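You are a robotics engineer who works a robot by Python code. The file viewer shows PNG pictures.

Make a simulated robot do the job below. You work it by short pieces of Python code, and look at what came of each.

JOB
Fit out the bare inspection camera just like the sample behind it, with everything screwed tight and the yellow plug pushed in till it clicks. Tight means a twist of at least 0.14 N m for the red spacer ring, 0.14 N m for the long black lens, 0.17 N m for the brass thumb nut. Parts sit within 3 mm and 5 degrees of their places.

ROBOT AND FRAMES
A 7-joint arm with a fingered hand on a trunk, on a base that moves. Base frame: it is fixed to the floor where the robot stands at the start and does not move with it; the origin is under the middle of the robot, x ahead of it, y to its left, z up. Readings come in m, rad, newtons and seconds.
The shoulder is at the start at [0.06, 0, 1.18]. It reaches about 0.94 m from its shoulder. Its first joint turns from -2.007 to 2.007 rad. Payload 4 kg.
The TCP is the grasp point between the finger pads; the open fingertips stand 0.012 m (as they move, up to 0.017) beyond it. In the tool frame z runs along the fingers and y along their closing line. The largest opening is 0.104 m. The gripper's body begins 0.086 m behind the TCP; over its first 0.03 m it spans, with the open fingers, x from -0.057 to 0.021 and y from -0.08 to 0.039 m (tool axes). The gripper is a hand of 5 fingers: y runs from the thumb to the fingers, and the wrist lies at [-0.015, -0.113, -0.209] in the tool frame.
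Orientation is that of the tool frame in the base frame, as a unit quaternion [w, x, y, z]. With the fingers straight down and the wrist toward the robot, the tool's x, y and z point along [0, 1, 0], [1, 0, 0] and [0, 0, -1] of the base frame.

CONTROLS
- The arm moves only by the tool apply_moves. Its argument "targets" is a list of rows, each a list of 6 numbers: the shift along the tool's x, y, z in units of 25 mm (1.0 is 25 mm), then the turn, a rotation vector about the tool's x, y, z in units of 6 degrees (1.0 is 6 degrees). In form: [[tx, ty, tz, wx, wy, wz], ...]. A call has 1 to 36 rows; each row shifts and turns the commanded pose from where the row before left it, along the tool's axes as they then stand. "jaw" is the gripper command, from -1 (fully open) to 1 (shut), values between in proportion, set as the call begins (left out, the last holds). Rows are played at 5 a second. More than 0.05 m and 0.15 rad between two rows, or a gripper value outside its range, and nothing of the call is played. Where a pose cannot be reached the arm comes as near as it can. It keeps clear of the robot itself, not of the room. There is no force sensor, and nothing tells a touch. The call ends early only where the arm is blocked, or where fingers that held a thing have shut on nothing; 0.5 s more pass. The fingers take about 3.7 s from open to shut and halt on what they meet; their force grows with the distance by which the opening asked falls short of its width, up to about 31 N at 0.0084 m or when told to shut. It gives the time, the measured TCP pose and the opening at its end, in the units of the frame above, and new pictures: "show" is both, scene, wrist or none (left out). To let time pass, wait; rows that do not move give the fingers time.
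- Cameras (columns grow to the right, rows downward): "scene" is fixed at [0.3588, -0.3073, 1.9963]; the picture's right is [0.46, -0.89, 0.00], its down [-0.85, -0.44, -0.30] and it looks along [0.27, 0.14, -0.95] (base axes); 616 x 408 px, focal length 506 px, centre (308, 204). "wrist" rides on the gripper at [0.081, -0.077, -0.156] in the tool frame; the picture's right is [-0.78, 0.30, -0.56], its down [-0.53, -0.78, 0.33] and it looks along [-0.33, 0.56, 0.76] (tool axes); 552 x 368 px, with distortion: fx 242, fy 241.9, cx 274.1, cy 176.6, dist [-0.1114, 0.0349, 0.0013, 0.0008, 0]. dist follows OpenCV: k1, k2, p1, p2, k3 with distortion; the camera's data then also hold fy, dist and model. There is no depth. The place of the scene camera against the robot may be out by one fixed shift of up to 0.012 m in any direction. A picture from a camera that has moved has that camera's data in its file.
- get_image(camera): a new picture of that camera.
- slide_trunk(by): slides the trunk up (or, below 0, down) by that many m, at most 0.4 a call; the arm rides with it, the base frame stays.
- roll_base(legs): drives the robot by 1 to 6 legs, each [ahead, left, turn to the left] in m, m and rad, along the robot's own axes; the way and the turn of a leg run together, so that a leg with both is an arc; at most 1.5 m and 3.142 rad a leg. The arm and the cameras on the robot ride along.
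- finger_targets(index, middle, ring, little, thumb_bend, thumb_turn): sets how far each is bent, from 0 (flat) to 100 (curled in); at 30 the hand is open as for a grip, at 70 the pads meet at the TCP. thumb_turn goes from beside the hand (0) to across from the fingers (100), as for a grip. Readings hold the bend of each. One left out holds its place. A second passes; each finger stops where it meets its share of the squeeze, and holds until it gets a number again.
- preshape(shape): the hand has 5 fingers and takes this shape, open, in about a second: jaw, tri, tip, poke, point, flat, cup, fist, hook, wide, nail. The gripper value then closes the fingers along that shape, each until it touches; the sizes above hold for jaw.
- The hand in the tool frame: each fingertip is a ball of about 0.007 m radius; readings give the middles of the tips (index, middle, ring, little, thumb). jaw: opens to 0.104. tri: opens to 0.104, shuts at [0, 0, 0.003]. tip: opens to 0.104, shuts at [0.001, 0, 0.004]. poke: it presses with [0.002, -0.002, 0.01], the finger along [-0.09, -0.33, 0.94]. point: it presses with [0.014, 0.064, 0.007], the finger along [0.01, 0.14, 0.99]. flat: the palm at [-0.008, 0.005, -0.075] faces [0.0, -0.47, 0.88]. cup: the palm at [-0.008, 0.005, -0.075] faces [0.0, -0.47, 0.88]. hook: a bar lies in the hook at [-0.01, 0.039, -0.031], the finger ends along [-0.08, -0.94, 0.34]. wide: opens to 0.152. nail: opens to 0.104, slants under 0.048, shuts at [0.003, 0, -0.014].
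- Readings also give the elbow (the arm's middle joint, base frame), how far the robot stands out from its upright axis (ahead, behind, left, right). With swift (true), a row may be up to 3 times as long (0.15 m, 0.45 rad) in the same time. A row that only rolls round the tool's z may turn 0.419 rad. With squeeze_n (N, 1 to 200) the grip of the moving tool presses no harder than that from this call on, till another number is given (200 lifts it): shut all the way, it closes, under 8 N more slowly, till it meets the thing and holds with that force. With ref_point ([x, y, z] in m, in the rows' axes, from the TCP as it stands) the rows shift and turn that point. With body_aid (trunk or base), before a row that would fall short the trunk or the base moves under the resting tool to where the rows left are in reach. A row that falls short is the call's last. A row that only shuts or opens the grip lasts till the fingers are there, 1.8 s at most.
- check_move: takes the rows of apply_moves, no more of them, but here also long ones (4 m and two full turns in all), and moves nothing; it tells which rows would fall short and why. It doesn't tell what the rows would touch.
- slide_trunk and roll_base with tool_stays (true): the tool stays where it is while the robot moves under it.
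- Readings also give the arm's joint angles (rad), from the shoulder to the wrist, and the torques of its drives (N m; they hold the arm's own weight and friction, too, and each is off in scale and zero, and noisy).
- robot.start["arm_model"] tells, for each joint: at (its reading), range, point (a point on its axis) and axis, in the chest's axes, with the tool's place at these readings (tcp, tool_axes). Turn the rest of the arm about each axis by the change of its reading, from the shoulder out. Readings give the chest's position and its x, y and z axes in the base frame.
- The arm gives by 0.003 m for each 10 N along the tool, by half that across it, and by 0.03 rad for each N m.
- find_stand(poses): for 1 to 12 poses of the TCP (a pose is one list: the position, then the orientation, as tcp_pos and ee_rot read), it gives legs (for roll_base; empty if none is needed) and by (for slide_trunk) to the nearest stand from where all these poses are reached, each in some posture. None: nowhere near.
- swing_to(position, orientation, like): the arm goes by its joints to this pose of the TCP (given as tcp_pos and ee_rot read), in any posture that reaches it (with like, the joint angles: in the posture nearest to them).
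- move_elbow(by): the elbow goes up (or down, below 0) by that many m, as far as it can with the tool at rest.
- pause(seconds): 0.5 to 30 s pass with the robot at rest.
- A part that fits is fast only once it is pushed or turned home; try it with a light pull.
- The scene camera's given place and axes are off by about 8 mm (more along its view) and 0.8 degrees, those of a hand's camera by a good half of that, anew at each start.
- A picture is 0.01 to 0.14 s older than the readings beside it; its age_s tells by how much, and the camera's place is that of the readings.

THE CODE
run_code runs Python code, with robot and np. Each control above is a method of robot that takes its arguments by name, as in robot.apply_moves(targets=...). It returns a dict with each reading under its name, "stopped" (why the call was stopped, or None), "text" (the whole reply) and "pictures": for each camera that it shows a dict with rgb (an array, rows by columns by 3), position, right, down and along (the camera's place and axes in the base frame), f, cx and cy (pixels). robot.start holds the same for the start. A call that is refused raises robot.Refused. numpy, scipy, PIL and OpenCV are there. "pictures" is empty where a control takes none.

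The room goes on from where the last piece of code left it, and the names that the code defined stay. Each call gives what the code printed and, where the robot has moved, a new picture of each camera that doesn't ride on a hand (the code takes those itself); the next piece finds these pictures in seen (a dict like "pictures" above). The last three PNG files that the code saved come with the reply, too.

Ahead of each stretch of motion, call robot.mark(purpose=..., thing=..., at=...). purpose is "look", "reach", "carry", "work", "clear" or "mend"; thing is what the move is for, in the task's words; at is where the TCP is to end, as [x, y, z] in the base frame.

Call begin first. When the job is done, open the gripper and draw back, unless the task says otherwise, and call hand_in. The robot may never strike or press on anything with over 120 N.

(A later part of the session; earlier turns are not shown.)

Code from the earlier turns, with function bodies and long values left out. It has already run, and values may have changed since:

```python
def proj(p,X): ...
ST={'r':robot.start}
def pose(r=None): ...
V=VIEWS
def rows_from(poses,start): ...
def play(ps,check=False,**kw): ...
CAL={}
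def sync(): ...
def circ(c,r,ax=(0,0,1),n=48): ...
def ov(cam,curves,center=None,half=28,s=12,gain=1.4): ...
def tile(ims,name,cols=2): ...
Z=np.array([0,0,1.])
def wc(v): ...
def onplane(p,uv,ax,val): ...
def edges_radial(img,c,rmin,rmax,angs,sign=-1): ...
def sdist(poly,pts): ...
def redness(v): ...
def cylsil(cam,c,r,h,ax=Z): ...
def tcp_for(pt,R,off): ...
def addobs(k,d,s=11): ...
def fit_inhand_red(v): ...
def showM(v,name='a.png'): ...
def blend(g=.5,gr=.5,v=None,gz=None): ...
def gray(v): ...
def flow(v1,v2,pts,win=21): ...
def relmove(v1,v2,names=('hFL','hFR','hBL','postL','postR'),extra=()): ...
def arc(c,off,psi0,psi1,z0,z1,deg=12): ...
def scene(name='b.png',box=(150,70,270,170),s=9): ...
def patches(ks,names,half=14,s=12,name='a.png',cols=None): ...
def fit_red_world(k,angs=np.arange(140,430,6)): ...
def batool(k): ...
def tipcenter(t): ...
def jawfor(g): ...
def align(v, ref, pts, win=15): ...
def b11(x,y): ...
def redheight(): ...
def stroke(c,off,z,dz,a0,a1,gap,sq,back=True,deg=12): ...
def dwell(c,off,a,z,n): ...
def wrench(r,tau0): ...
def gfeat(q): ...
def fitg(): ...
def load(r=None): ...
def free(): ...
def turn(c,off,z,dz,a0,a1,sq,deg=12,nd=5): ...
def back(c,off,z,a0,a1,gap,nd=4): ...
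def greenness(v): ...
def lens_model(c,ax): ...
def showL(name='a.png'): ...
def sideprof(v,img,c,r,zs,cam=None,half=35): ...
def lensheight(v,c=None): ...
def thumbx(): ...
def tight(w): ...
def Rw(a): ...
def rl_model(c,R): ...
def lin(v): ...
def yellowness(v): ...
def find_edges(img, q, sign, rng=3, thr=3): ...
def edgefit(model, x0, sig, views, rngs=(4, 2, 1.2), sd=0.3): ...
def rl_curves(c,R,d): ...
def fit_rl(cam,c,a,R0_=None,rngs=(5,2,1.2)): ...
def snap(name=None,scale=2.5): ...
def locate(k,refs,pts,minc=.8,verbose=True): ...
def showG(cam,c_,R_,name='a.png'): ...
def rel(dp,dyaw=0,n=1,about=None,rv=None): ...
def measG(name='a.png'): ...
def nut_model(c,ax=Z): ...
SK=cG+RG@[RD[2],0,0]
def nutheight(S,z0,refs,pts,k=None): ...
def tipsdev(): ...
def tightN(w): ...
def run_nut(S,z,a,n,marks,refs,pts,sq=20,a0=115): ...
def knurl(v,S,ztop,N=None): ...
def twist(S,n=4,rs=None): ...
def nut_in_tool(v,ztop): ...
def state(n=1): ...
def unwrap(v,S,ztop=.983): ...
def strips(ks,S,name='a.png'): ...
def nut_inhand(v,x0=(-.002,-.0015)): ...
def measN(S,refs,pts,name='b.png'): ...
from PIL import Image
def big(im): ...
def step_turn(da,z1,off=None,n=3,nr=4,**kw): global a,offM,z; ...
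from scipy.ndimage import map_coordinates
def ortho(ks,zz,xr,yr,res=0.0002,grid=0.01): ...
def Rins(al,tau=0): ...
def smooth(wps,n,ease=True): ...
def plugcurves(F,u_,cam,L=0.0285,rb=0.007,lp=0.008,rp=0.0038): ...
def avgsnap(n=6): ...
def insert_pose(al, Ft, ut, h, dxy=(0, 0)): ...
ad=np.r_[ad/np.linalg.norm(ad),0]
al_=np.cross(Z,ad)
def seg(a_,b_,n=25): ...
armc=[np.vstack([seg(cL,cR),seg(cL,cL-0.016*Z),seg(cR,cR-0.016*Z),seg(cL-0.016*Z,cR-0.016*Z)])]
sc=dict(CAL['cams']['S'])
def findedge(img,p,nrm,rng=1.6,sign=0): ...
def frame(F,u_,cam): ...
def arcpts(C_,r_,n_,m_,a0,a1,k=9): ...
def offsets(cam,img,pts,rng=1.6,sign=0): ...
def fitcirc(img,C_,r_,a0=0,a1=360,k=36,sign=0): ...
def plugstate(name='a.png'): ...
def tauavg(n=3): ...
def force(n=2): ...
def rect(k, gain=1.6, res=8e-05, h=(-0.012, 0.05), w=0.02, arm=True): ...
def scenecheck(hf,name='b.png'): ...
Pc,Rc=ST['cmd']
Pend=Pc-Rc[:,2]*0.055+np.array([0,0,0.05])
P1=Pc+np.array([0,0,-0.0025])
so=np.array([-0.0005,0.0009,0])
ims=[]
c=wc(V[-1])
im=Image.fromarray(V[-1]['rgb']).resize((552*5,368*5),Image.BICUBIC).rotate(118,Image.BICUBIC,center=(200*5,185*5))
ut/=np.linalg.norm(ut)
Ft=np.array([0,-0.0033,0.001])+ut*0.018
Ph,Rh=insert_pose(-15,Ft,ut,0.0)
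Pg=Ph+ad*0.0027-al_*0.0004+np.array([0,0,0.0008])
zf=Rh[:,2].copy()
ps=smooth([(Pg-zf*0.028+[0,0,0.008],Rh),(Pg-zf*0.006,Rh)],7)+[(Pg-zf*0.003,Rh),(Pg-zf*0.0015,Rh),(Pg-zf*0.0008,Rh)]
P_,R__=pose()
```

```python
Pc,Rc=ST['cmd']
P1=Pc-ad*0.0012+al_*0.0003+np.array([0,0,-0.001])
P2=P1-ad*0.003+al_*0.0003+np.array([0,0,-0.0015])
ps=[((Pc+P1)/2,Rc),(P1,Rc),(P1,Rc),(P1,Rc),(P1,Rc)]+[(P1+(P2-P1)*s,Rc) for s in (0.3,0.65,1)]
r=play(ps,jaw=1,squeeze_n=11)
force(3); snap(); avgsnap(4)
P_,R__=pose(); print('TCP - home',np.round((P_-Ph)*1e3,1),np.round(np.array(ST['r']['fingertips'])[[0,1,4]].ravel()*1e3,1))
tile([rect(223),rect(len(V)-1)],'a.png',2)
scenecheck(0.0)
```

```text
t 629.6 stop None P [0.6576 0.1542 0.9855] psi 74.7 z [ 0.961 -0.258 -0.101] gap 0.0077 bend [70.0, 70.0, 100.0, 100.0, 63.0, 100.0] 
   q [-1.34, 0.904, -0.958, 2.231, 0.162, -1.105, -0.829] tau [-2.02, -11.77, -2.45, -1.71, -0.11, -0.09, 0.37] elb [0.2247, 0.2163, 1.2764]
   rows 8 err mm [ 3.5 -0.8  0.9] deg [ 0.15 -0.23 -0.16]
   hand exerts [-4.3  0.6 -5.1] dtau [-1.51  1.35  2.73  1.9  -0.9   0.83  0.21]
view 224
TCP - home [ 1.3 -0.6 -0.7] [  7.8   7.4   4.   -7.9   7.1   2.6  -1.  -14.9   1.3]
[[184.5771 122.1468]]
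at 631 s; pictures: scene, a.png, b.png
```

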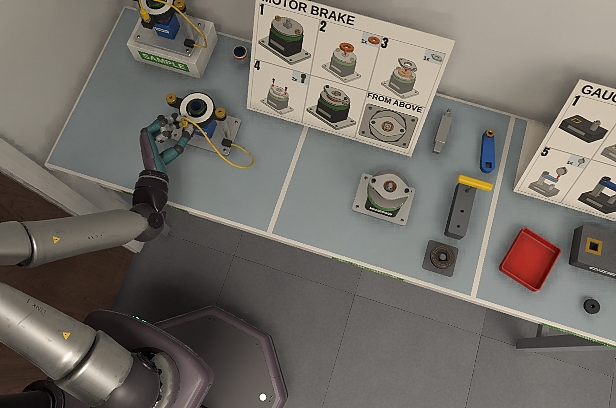

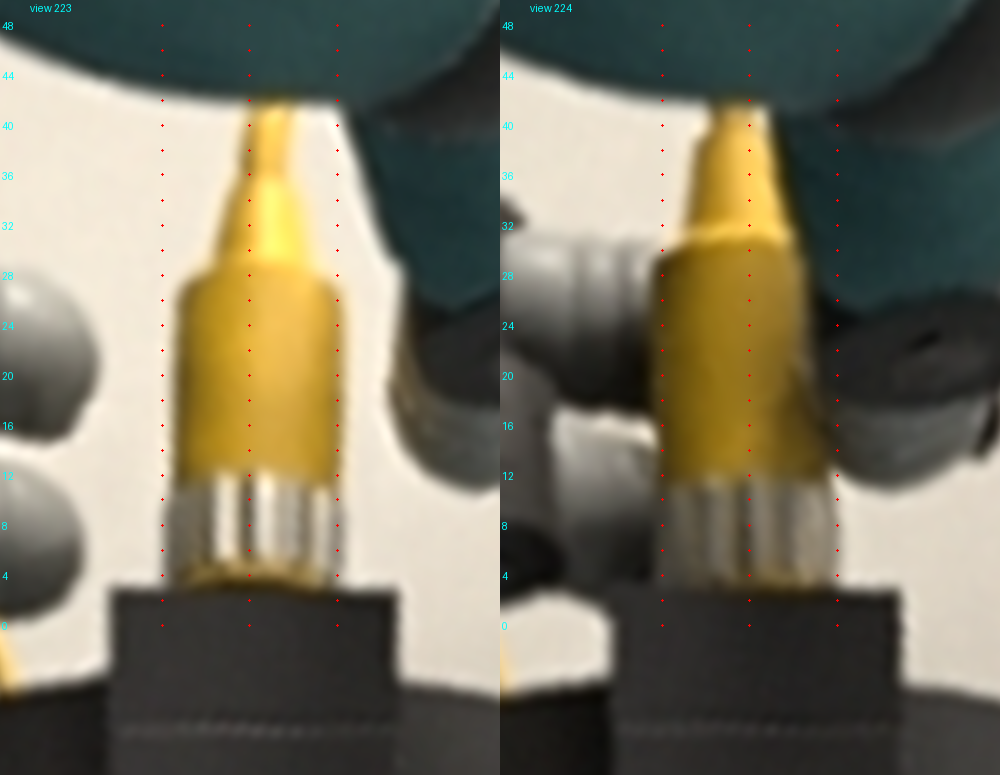

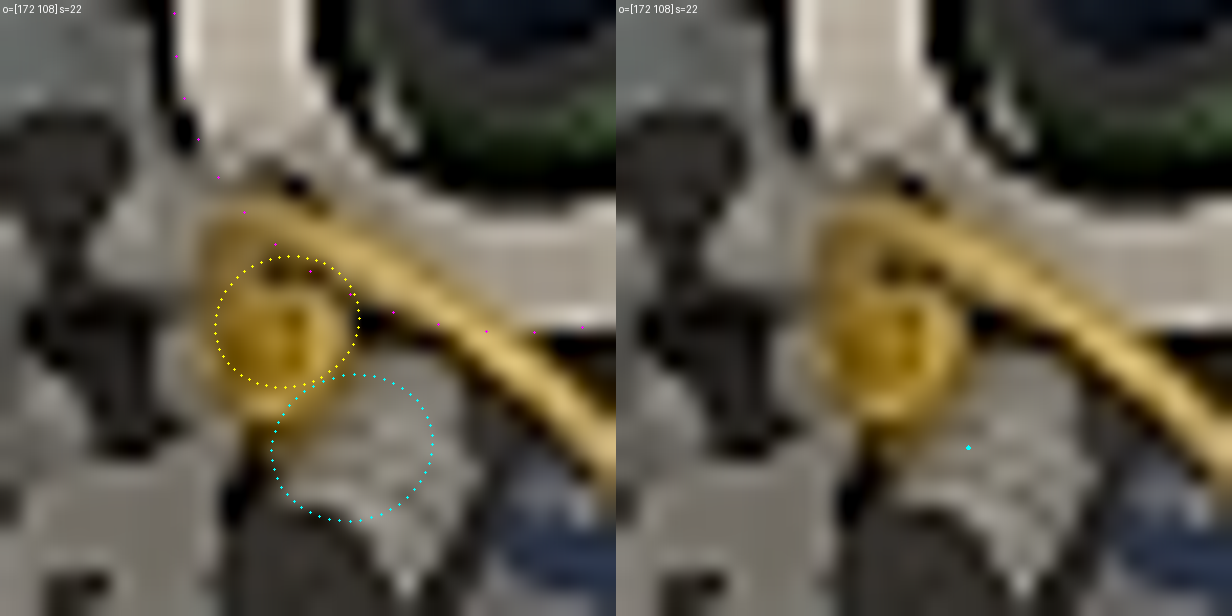

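```python
def pl(d,n=3,nf=2,**kw):
    Pc,Rc=ST['cmd']
    d_=(ad*d[0]+al_*d[1]+Z*d[2])*1e-3
    play([(Pc+d_*s,Rc) for s in np.arange(1,n+1)/n],**kw)
    force(nf); snap(); avgsnap(4)
    P_,R__=pose(); print('TCP - home',np.round((P_-Ph)*1e3,1),np.round(np.array(ST['r']['fingertips'])[[0,1,4]].ravel()*1e3,1))
    tile([rect(223),rect(len(V)-2),rect(len(V)-1)],'a.png',3)
    scenecheck(0.0)
pl([3.2,-0.8,-1.0])
```

```text
t 631.5 stop None P [0.6596 0.1558 0.9841] psi 74.7 z [ 0.961 -0.258 -0.101] gap 0.0076 bend [70.0, 70.0, 100.0, 100.0, 63.0, 100.0] 
   q [-1.332, 0.908, -0.956, 2.225, 0.155, -1.107, -0.826] tau [0.02, -10.87, -2.93, -1.82, -0.02, 0.12, 0.4] elb [0.2243, 0.2201, 1.2741]
   rows 3 err mm [2.3 1.  0.5] deg [ 0.15 -0.23 -0.16]
   hand exerts [-1.2 -0.4 -6.4] dtau [ 0.04  1.91  2.31  1.98 -0.74  1.24  0.2 ]
view 225
TCP - home [ 3.3  0.9 -2.2] [  7.9   6.3   4.5  -7.9   7.1   2.6  -1.  -14.9   1.3]
[[184.5771 122.1468]]
at 632 s; pictures: scene, a.png, b.png
```

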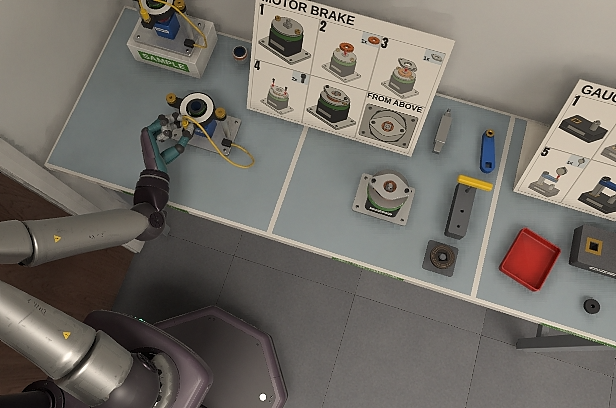

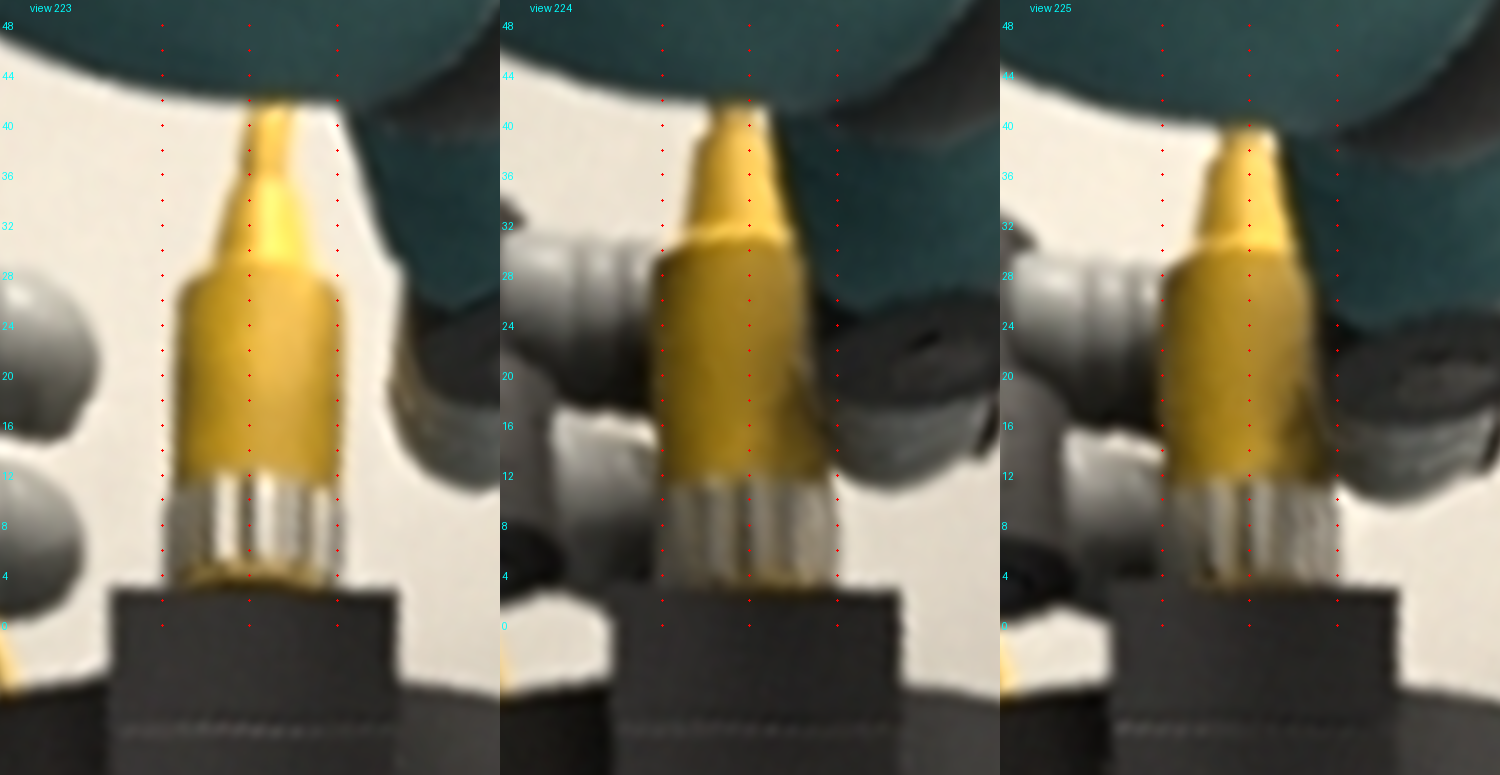

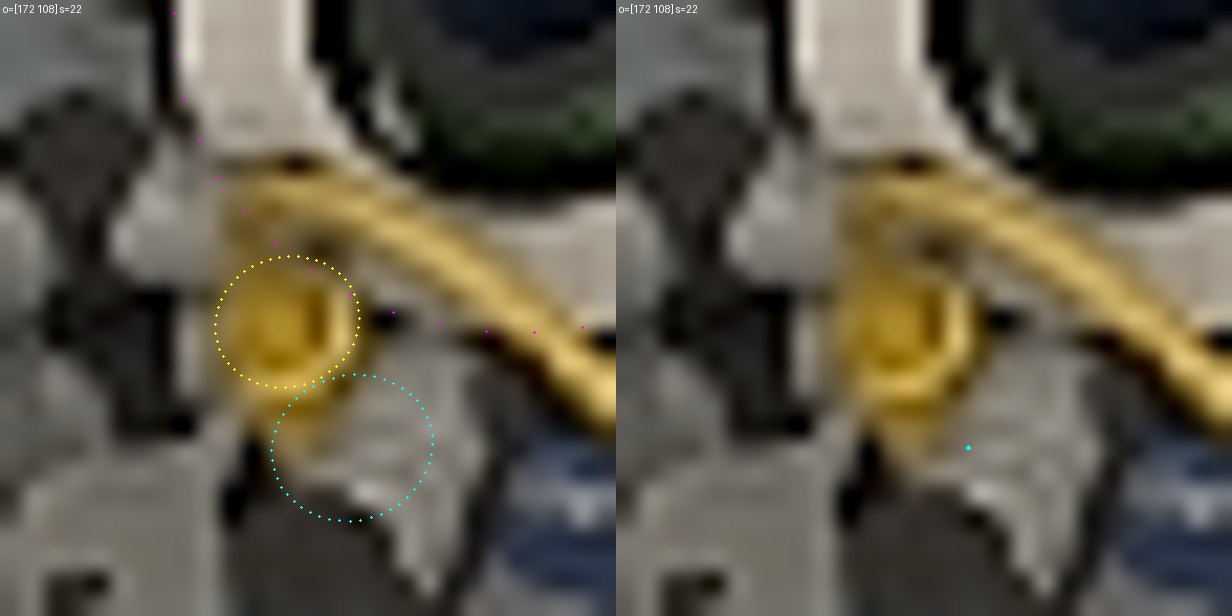

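```python
robot.mark(purpose="work",thing="yellow plug",at=[0.659,0.155,0.982])
pl([0.6,-0.7,-5.0],n=4,jaw=1,squeeze_n=20)
```

```text
t 633.0 stop None P [0.6611 0.1554 0.985 ] psi 74.8 z [ 0.962 -0.256 -0.098] gap 0.0046 bend [70.0, 70.0, 100.0, 100.0, 64.0, 100.0] 
   q [-1.325, 0.915, -0.951, 2.218, 0.162, -1.114, -0.822] tau [-0.12, -7.61, -0.26, 1.57, -0.75, 1.84, 0.48] elb [0.2282, 0.2197, 1.276]
   rows 4 err mm [3.1 1.2 6.4] deg [ 0.68 -0.55 -0.1 ]
   hand exerts [ -4.2  -2.3 -14.5] dtau [ 0.25  5.02  4.94  5.37 -1.64  3.02  0.31]
view 226
TCP - home [ 4.7  0.4 -1.2] [ 11.6   3.9   4.2 -10.1   5.7   3.   -0.4 -13.5   1.4]
[[184.5771 122.1468]]
at 634 s; pictures: scene, a.png, b.png
```

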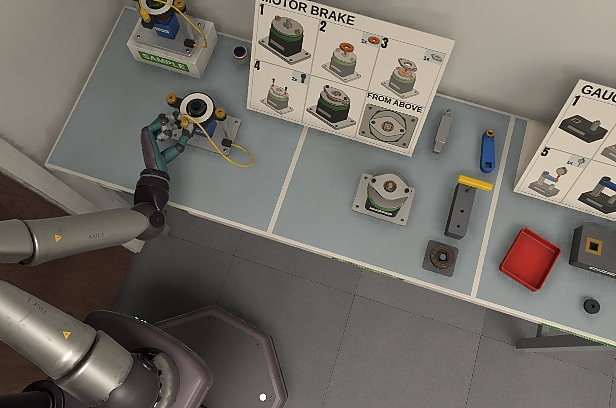

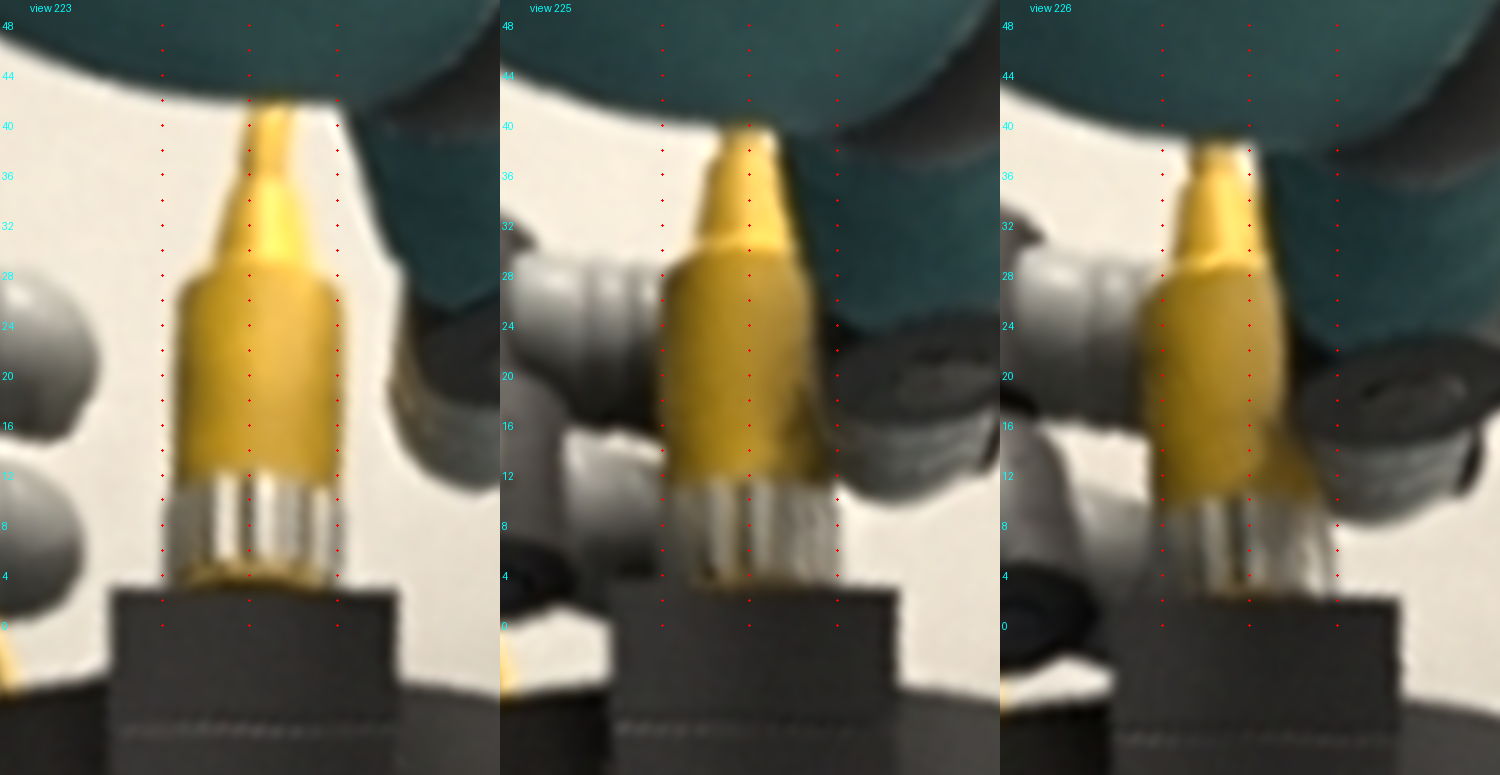

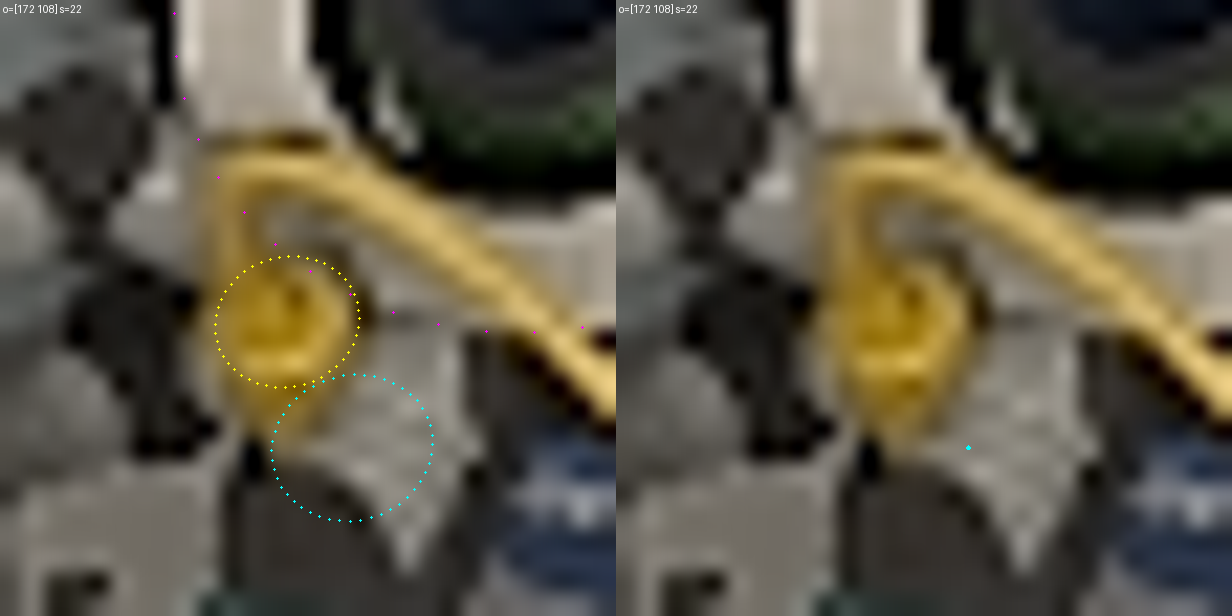

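```python
pl([-0.3,0.3,9.0],n=5,nf=3,jaw=1,squeeze_n=11)
```

```text
t 634.9 stop None P [0.6602 0.1544 0.9875] psi 74.6 z [ 0.959 -0.26  -0.109] gap 0.0049 bend [70.0, 70.0, 100.0, 100.0, 64.0, 100.0] 
   q [-1.335, 0.894, -0.962, 2.227, 0.147, -1.091, -0.827] tau [-1.08, -14.6, -6.25, -3.61, 0.93, -1.6, 0.03] elb [0.2225, 0.2159, 1.2774]
   rows 5 err mm [ 2.5 -0.  -0.1] deg [ 0.05  0.28 -0.3 ]
   hand exerts [-2.1 -0.1  3.8] dtau [-0.64 -1.26 -0.89 -0.5   0.32 -0.69 -0.16]
view 227
TCP - home [ 3.9 -0.3  1.7] [  9.    6.5   3.1  -9.1   6.4   2.9   2.1 -15.4   3.2]
[[184.5771 122.1468]]
at 636 s; pictures: scene, a.png, b.png
```

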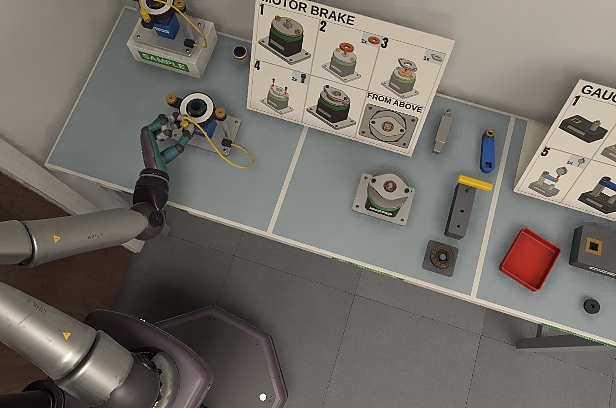

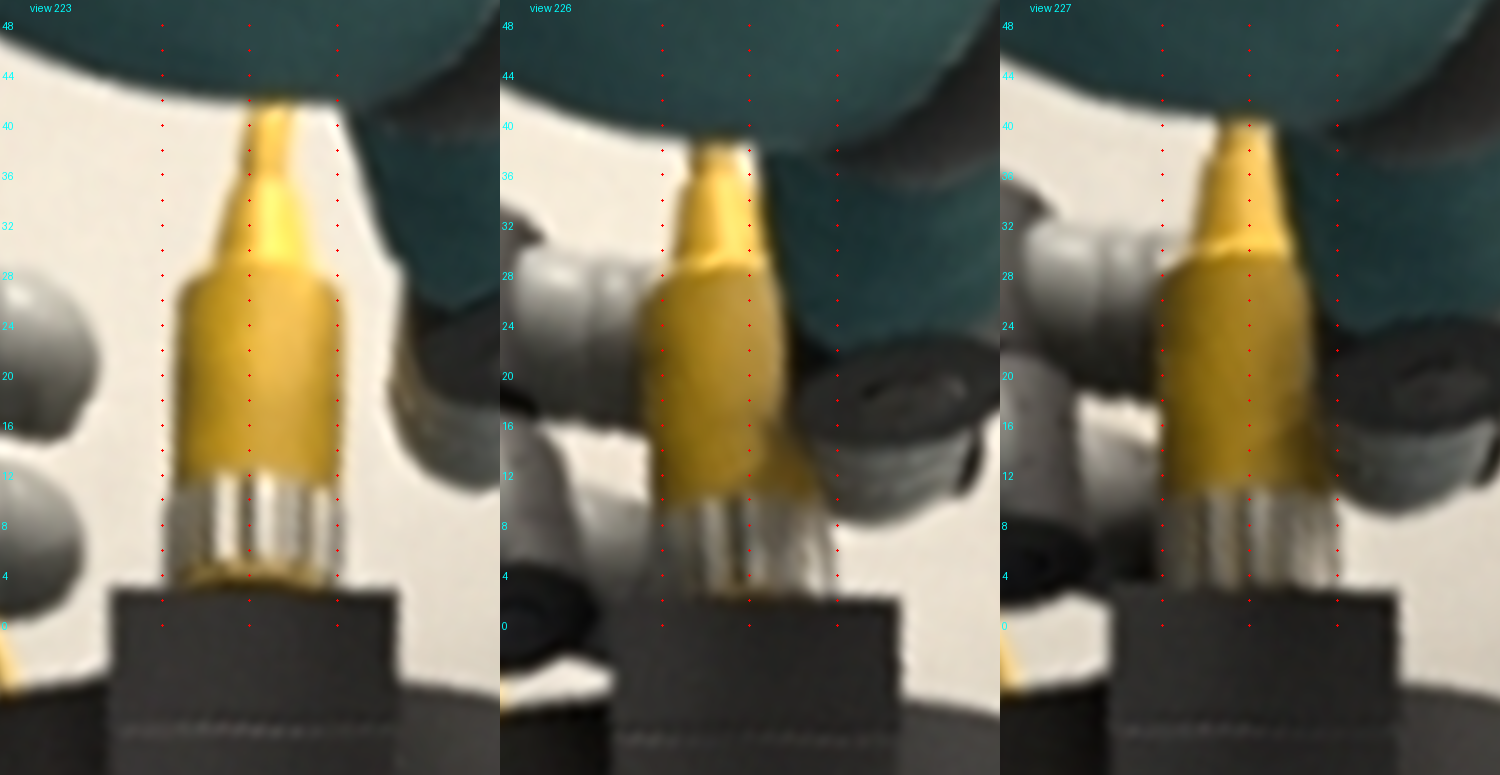

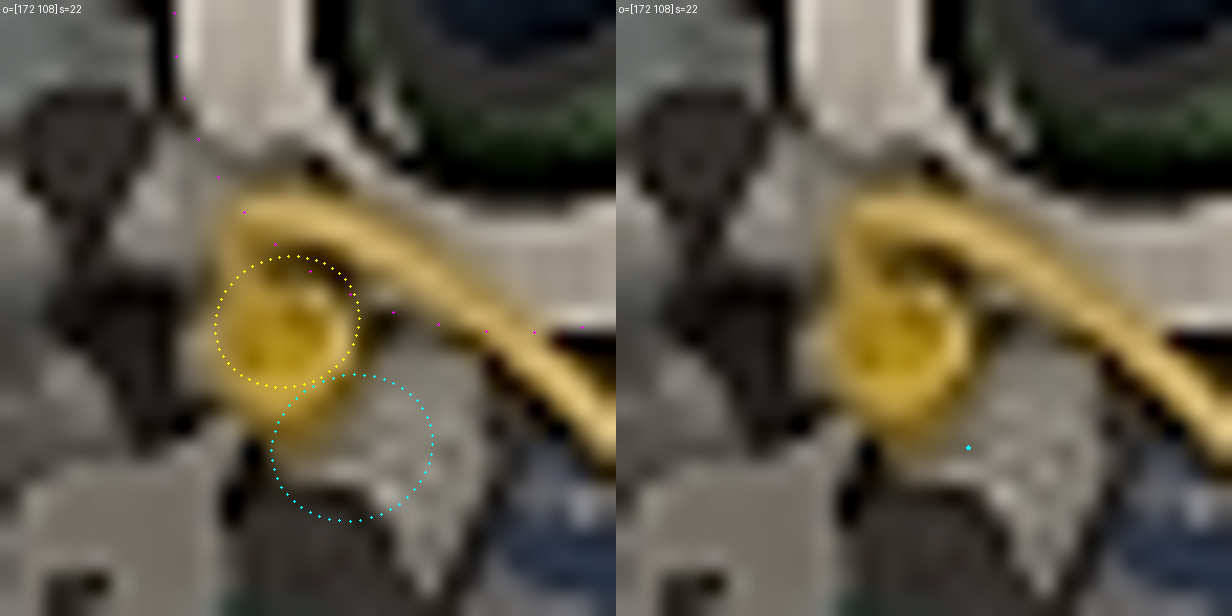

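```python
ims=[]
for k in (222,223,227,213):
    c=wc(V[k]); p=np.ravel(proj(c,np.array([0.817,0.337,1.06])))
    print(k,p)
    ims.append(ov(c,[circ(np.array([0.817,0.337,1.04]),0.0002)],center=p,half=20,s=12))
tile(ims,'a.png',2)
print({k:np.round(v,4) for k,v in CAL['X'].items()})
```

```text
222 [264.3458 136.6945]
223 [317.3969 141.0241]
227 [317.5317 140.8449]
213 [298.0374 133.5793]
{'hFL': array([0.6588, 0.2167, 0.8611]), 'hFR': array([0.6803, 0.0908, 0.8619]), 'hBR': array([0.7575, 0.104 , 0.8611]), 'hBL': array([0.7358, 0.2303, 0.8604]), 'mount': array([0.7072, 0.1602, 0.9189]), 'postL': array([0.6976, 0.2165, 0.9762]), 'postR': array([0.7161, 0.1034, 0.9782]), 'lens': array([0.6549, 0.002 , 0.9001]), 'ring': array([ 0.6727, -0.1307,  0.8668]), 'sock': array([ 0.6772, -0.0792,  0.869 ]), 'earF': array([ 0.614 , -0.1253,  0.87  ]), 'earB': array([ 0.731 , -0.1365,  0.8674]), 'lens2': array([0.9206, 0.1851, 0.8849]), 'boardL': array([0.8031, 0.1012, 0.8566]), 'pedFR': array([0.8233, 0.2471, 0.8529]), 'red': array([0.7091, 0.4017, 0.8662]), 'nut': array([0.5467, 0.3416, 0.8649]), 'snut': array([0.879 , 0.2887, 1.053 ]), 'tabBL': array([0.9184, 0.5382, 0.8507]), 'shFL': array([0.8193, 0.4012, 0.9309]), 'shFR': array([0.8409, 0.2752, 0.9309]), 'shBR': array([0.9165, 0.2876, 0.932 ]), 'snutL': array([0.8585, 0.4032, 1.0534]), 'shdL': array([0.6983, 0.2172, 0.9629]), 'shdR': array([0.7179, 0.1033, 0.9624]), 'SK': array([0.6564, 0.1514, 0.9681]), 'nutL': array([0.6983, 0.2172, 0.9829])}
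at 636 s; pictures: a.png
```

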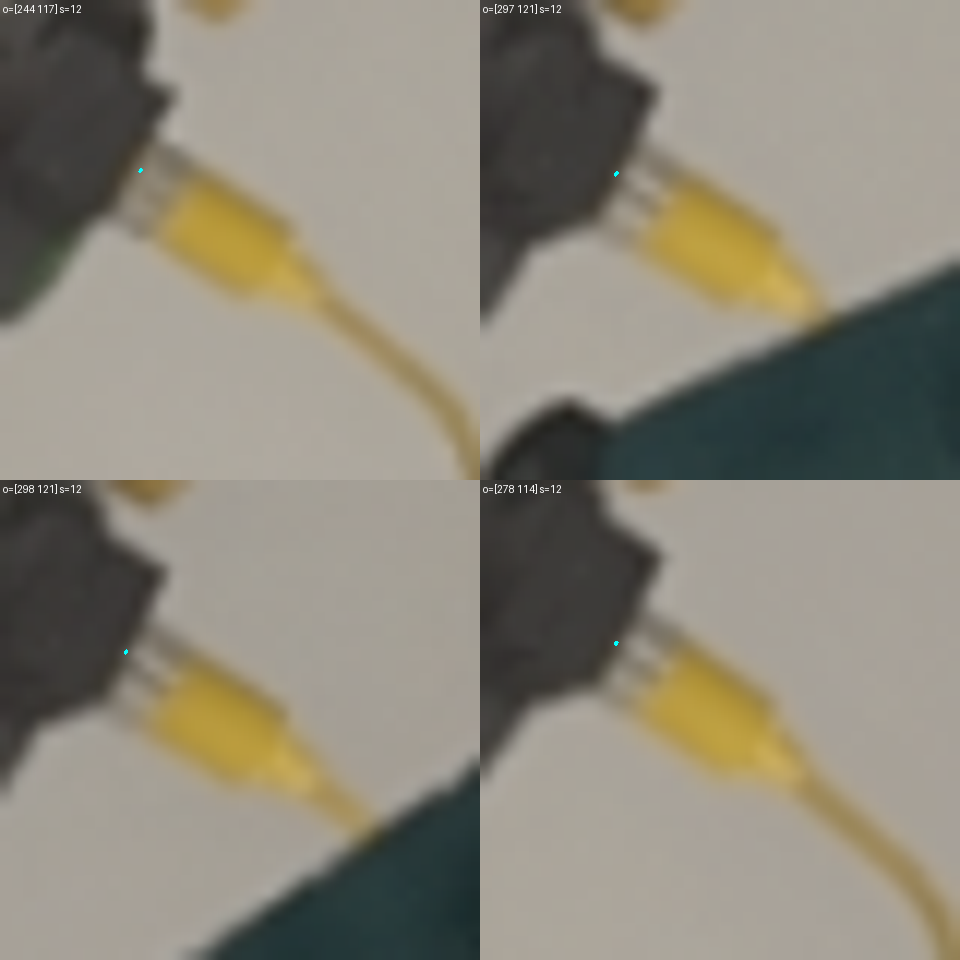

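```python
SS=SK+np.array([0.1607,0.1857,0.070])
def collar_h(k,S_):
    v=V[k]; c=wc(v); cp=np.array(c['position']); d=S_-cp; d[2]=0; D=np.linalg.norm(d); d/=D; lf=np.cross(Z,d)
    img=v['rgb'].astype(float)
    def prof(hs,ls):
        LL,HH=np.meshgrid(ls,hs); p=proj(c,S_+np.outer(LL.ravel(),lf)+np.outer(HH.ravel(),Z))
        return np.stack([map_coordinates(img[...,i],[p[:,1],p[:,0]],order=3) for i in range(3)],-1).reshape(LL.shape+(3,))
    ls=np.arange(-0.014,0.014,0.0002); pr=prof(np.arange(0.013,0.016,0.001),ls).mean(0); y=np.clip((pr[:,0]-pr[:,2])/pr.sum(1)-0.1,0,0.15); l0=(y*ls).sum()/y.sum()
    hs=np.arange(-0.006,0.022,0.0001); pr=prof(hs,l0+np.linspace(-0.003,0.003,9)).mean(1)
    def half(sig,h0,h1):
        i0=np.argmin(abs(hs-h0)); i1=np.argmin(abs(hs-h1)); m=(sig[i0]+sig[i1])/2
        return hs[i0+np.argmax((sig[i0:i1]-m)*(sig[i1]-sig[i0])>0)]
    ha=half(pr[:,1],-0.002,0.0075); hc=half(pr[:,0]-pr[:,2],0.0075,0.017)
    da=(0.0102+l0*(lf@ad))/(d@ad); z0=cp[2]-S_[2]
    Ha=z0+(ha-z0)*(D-da)/D; Hc=z0+(hc-z0)*(D-0.0068)/D
    return round((Hc-Ha)*1e3,2)
print('sample',[(k,collar_h(k,SS)) for k in range(213,228)])
print('mine',[(k,collar_h(k,SK)) for k in range(218,228)])
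```

```text
sample [(213, np.float64(8.95)), (214, np.float64(9.23)), (215, np.float64(9.14)), (216, np.float64(9.4)), (217, np.float64(9.17)), (218, np.float64(8.98)), (219, np.float64(8.89)), (220, np.float64(9.02)), (221, np.float64(8.69)), (222, np.float64(9.65)), (223, np.float64(9.07)), (224, np.float64(9.43)), (225, np.float64(9.47)), (226, np.float64(9.27)), (227, np.float64(9.33))]
mine [(218, np.float64(8.15)), (219, np.float64(8.49)), (220, np.float64(8.17)), (221, np.float64(8.74)), (222, np.float64(8.37)), (223, np.float64(8.67)), (224, np.float64(9.18)), (225, np.float64(8.55)), (226, np.float64(8.58)), (227, np.float64(8.38))]
at 636 s; pictures: none, as the robot has not moved
```

```python
def collar_h(k,S_,side):
    v=V[k]; c=wc(v); cp=np.array(c['position']); d=S_-cp; d[2]=0; D=np.linalg.norm(d); d/=D; lf=np.cross(Z,d)
    img=v['rgb'].astype(float)
    def prof(hs,ls):
        LL,HH=np.meshgrid(ls,hs); p=proj(c,S_+np.outer(LL.ravel(),lf)+np.outer(HH.ravel(),Z))
        return np.stack([map_coordinates(img[...,i],[p[:,1],p[:,0]],order=3) for i in range(3)],-1).reshape(LL.shape+(3,))
    ls=np.arange(-0.014,0.014,0.0002); pr=prof(np.arange(0.013,0.016,0.001),ls).mean(0); y=np.clip((pr[:,0]-pr[:,2])/pr.sum(1)-0.1,0,0.15); l0=(y*ls).sum()/y.sum()
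    hs=np.arange(-0.006,0.022,0.0001); pr=prof(hs,l0+np.linspace(-0.003,0.003,9)).mean(1)
    def half(sig,h0,h1):
        i0=np.argmin(abs(hs-h0)); i1=np.argmin(abs(hs-h1)); m=(sig[i0]+sig[i1])/2
        return hs[i0+np.argmax((sig[i0:i1]-m)*(sig[i1]-sig[i0])>0)]
    e=-0.0102*ad+side*al_
    pa=prof(hs,l0+e@lf+np.linspace(-0.0004,0.0004,3)).mean(1)
    ha=half(pa[:,1],-0.002,0.007); hc=half(pr[:,0]-pr[:,2],0.007,0.017)
    z0=cp[2]-S_[2]
    Ha=z0+(ha-z0)*(D+e@d)/D; Hc=z0+(hc-z0)*(D-0.0068)/D
    return float(round((Hc-Ha)*1e3,2))
print('sample',[(k,collar_h(k,SS,0.007)) for k in range(213,228)])
print('mine',[(k,collar_h(k,SK,-0.009)) for k in range(218,228)])
```

```text
sample [(213, 9.13), (214, 8.72), (215, 9.12), (216, 9.22), (217, 9.32), (218, 8.83), (219, 8.93), (220, 8.94), (221, 8.84), (222, 9.44), (223, 9.21), (224, 9.23), (225, 9.42), (226, 9.12), (227, 9.22)]
mine [(218, 8.85), (219, 9.09), (220, 8.57), (221, 9.62), (222, 10.27), (223, 9.84), (224, 9.48), (225, 9.21), (226, 8.76), (227, 8.97)]
at 636 s; pictures: none, as the robot has not moved
```

```python
Pc,Rc=ST['cmd']
d_=(ad*0.8+Z*-3.0)*1e-3
r=play([(Pc+d_*s,Rc) for s in (0.4,0.8,1)])
robot.mark(purpose="clear",thing="yellow plug",at=[0.60,0.171,1.04])
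P1=ST['cmd'][0]
r=play([(P1,Rc)]*3+[(P1+[0,0,0.001],Rc),(P1+[-0.001,0,0.003],Rc)],jaw=jawfor(0.03),squeeze_n=200)
snap(); avgsnap(5)
print('collar',collar_h(len(V)-1,SK,-0.009))
tile([rect(223),rect(227),rect(len(V)-1)],'a.png',3)
scenecheck(0.0)
```

```text
t 636.9 stop None P [0.6599 0.1565 0.9867] psi 74.7 z [ 0.961 -0.257 -0.105] gap 0.0051 bend [70.0, 70.0, 100.0, 100.0, 64.0, 100.0] 
   q [-1.332, 0.902, -0.958, 2.222, 0.152, -1.096, -0.826] tau [0.16, -12.43, -4.84, -3.22, 0.51, -0.62, 0.22] elb [0.2254, 0.2157, 1.2763]
   rows 3 err mm [1.4 2.  2.1] deg [ 0.18  0.01 -0.14]
t 639.1 stop None P [0.6584 0.155  0.9884] psi 74.7 z [ 0.96  -0.258 -0.107] gap 0.0313 bend [59.0, 58.0, 95.0, 96.0, 58.0, 100.0] 
   q [-1.337, 0.892, -0.963, 2.225, 0.147, -1.087, -0.829] tau [-0.81, -13.31, -5.47, -3.33, 0.68, -0.96, 0.13] elb [0.2216, 0.2151, 1.2788]
   rows 5 err mm [0.9 0.5 0.8] deg [ 0.19  0.09 -0.15]
view 228
collar 8.94
[[184.5771 122.1468]]
at 639 s; pictures: scene, a.png, b.png
```

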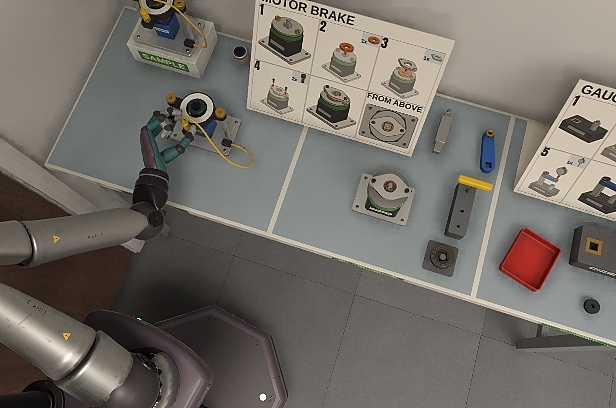

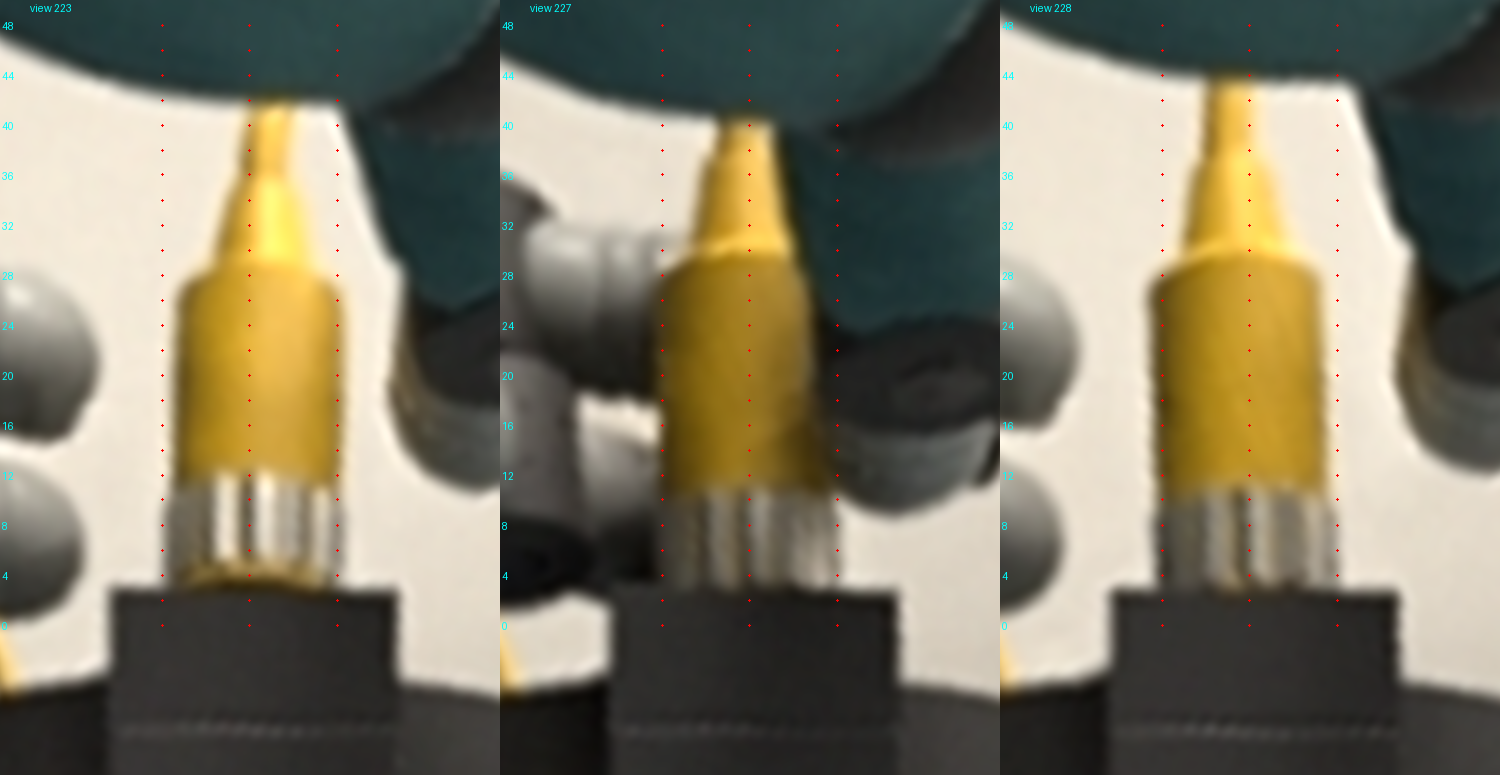

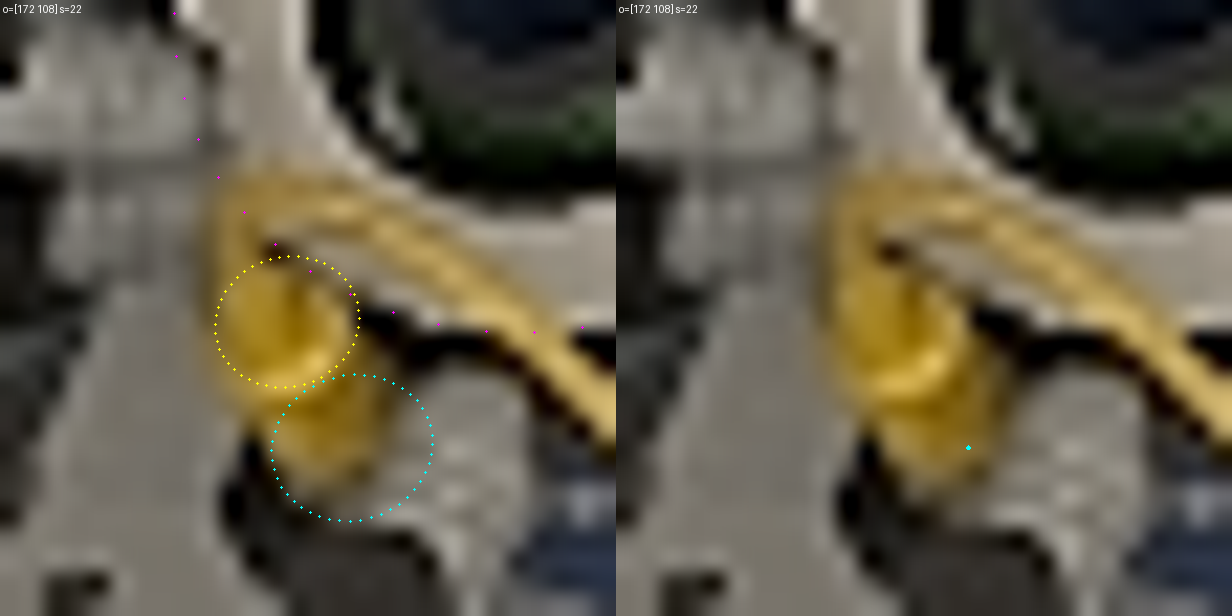

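```python
Pc,Rc=ST['cmd']
zf=Rc[:,2].copy(); zf[2]=0; zf/=np.linalg.norm(zf)
Pend=Pc-zf*0.075+np.array([0,0,0.05])
robot.mark(purpose="clear",thing="yellow plug",at=list(map(float,Pend)))
ps=[(Pc-zf*b+np.array([0,0,h]),Rc) for b,h in ((0.004,0.001),(0.013,0.004),(0.026,0.010),(0.041,0.021),(0.055,0.033),(0.067,0.043),(0.075,0.05))]
print(robot.check_move(targets=rows_from(ps,ST['cmd']))['text'])
r=play(ps,jaw=jawfor(0.075))
ST['r']=robot.pause(seconds=6)
snap(); avgsnap(6)
print('collar',collar_h(len(V)-1,SK,-0.009))
tile([rect(222),rect(228),rect(len(V)-1,arm=False)],'a.png',3)
scenecheck(0.0)
Image.fromarray(V[-1]['rgb']).resize((1104,736),Image.LANCZOS).save('w.png')
```

```text
every row is in reach
fingertips at the last pose, as now bent (base frame): [[0.595, 0.195, 1.03], [0.597, 0.194, 1.047], [0.534, 0.18, 1.068], [0.528, 0.179, 1.081], [0.583, 0.151, 1.037]]
t 641.0 stop None P [0.5845 0.1743 1.0391] psi 74.6 z [ 0.96  -0.259 -0.107] gap 0.073 bend [41.0, 41.0, 95.0, 96.0, 42.0, 99.0] 
   q [-1.71, 0.649, -1.131, 2.389, 0.258, -0.935, -1.019] tau [-0.3, -8.82, -4.01, -4.57, 0.63, -1.29, 0.21] elb [0.13, 0.1581, 1.3394]
   rows 7 err mm [-0.5  0.5  1.5] deg [ 0.11  0.1  -0.23]
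view 229
collar 9.92
[[184.5771 122.1468]]
at 647 s; pictures: scene, a.png, b.png, w.png
```

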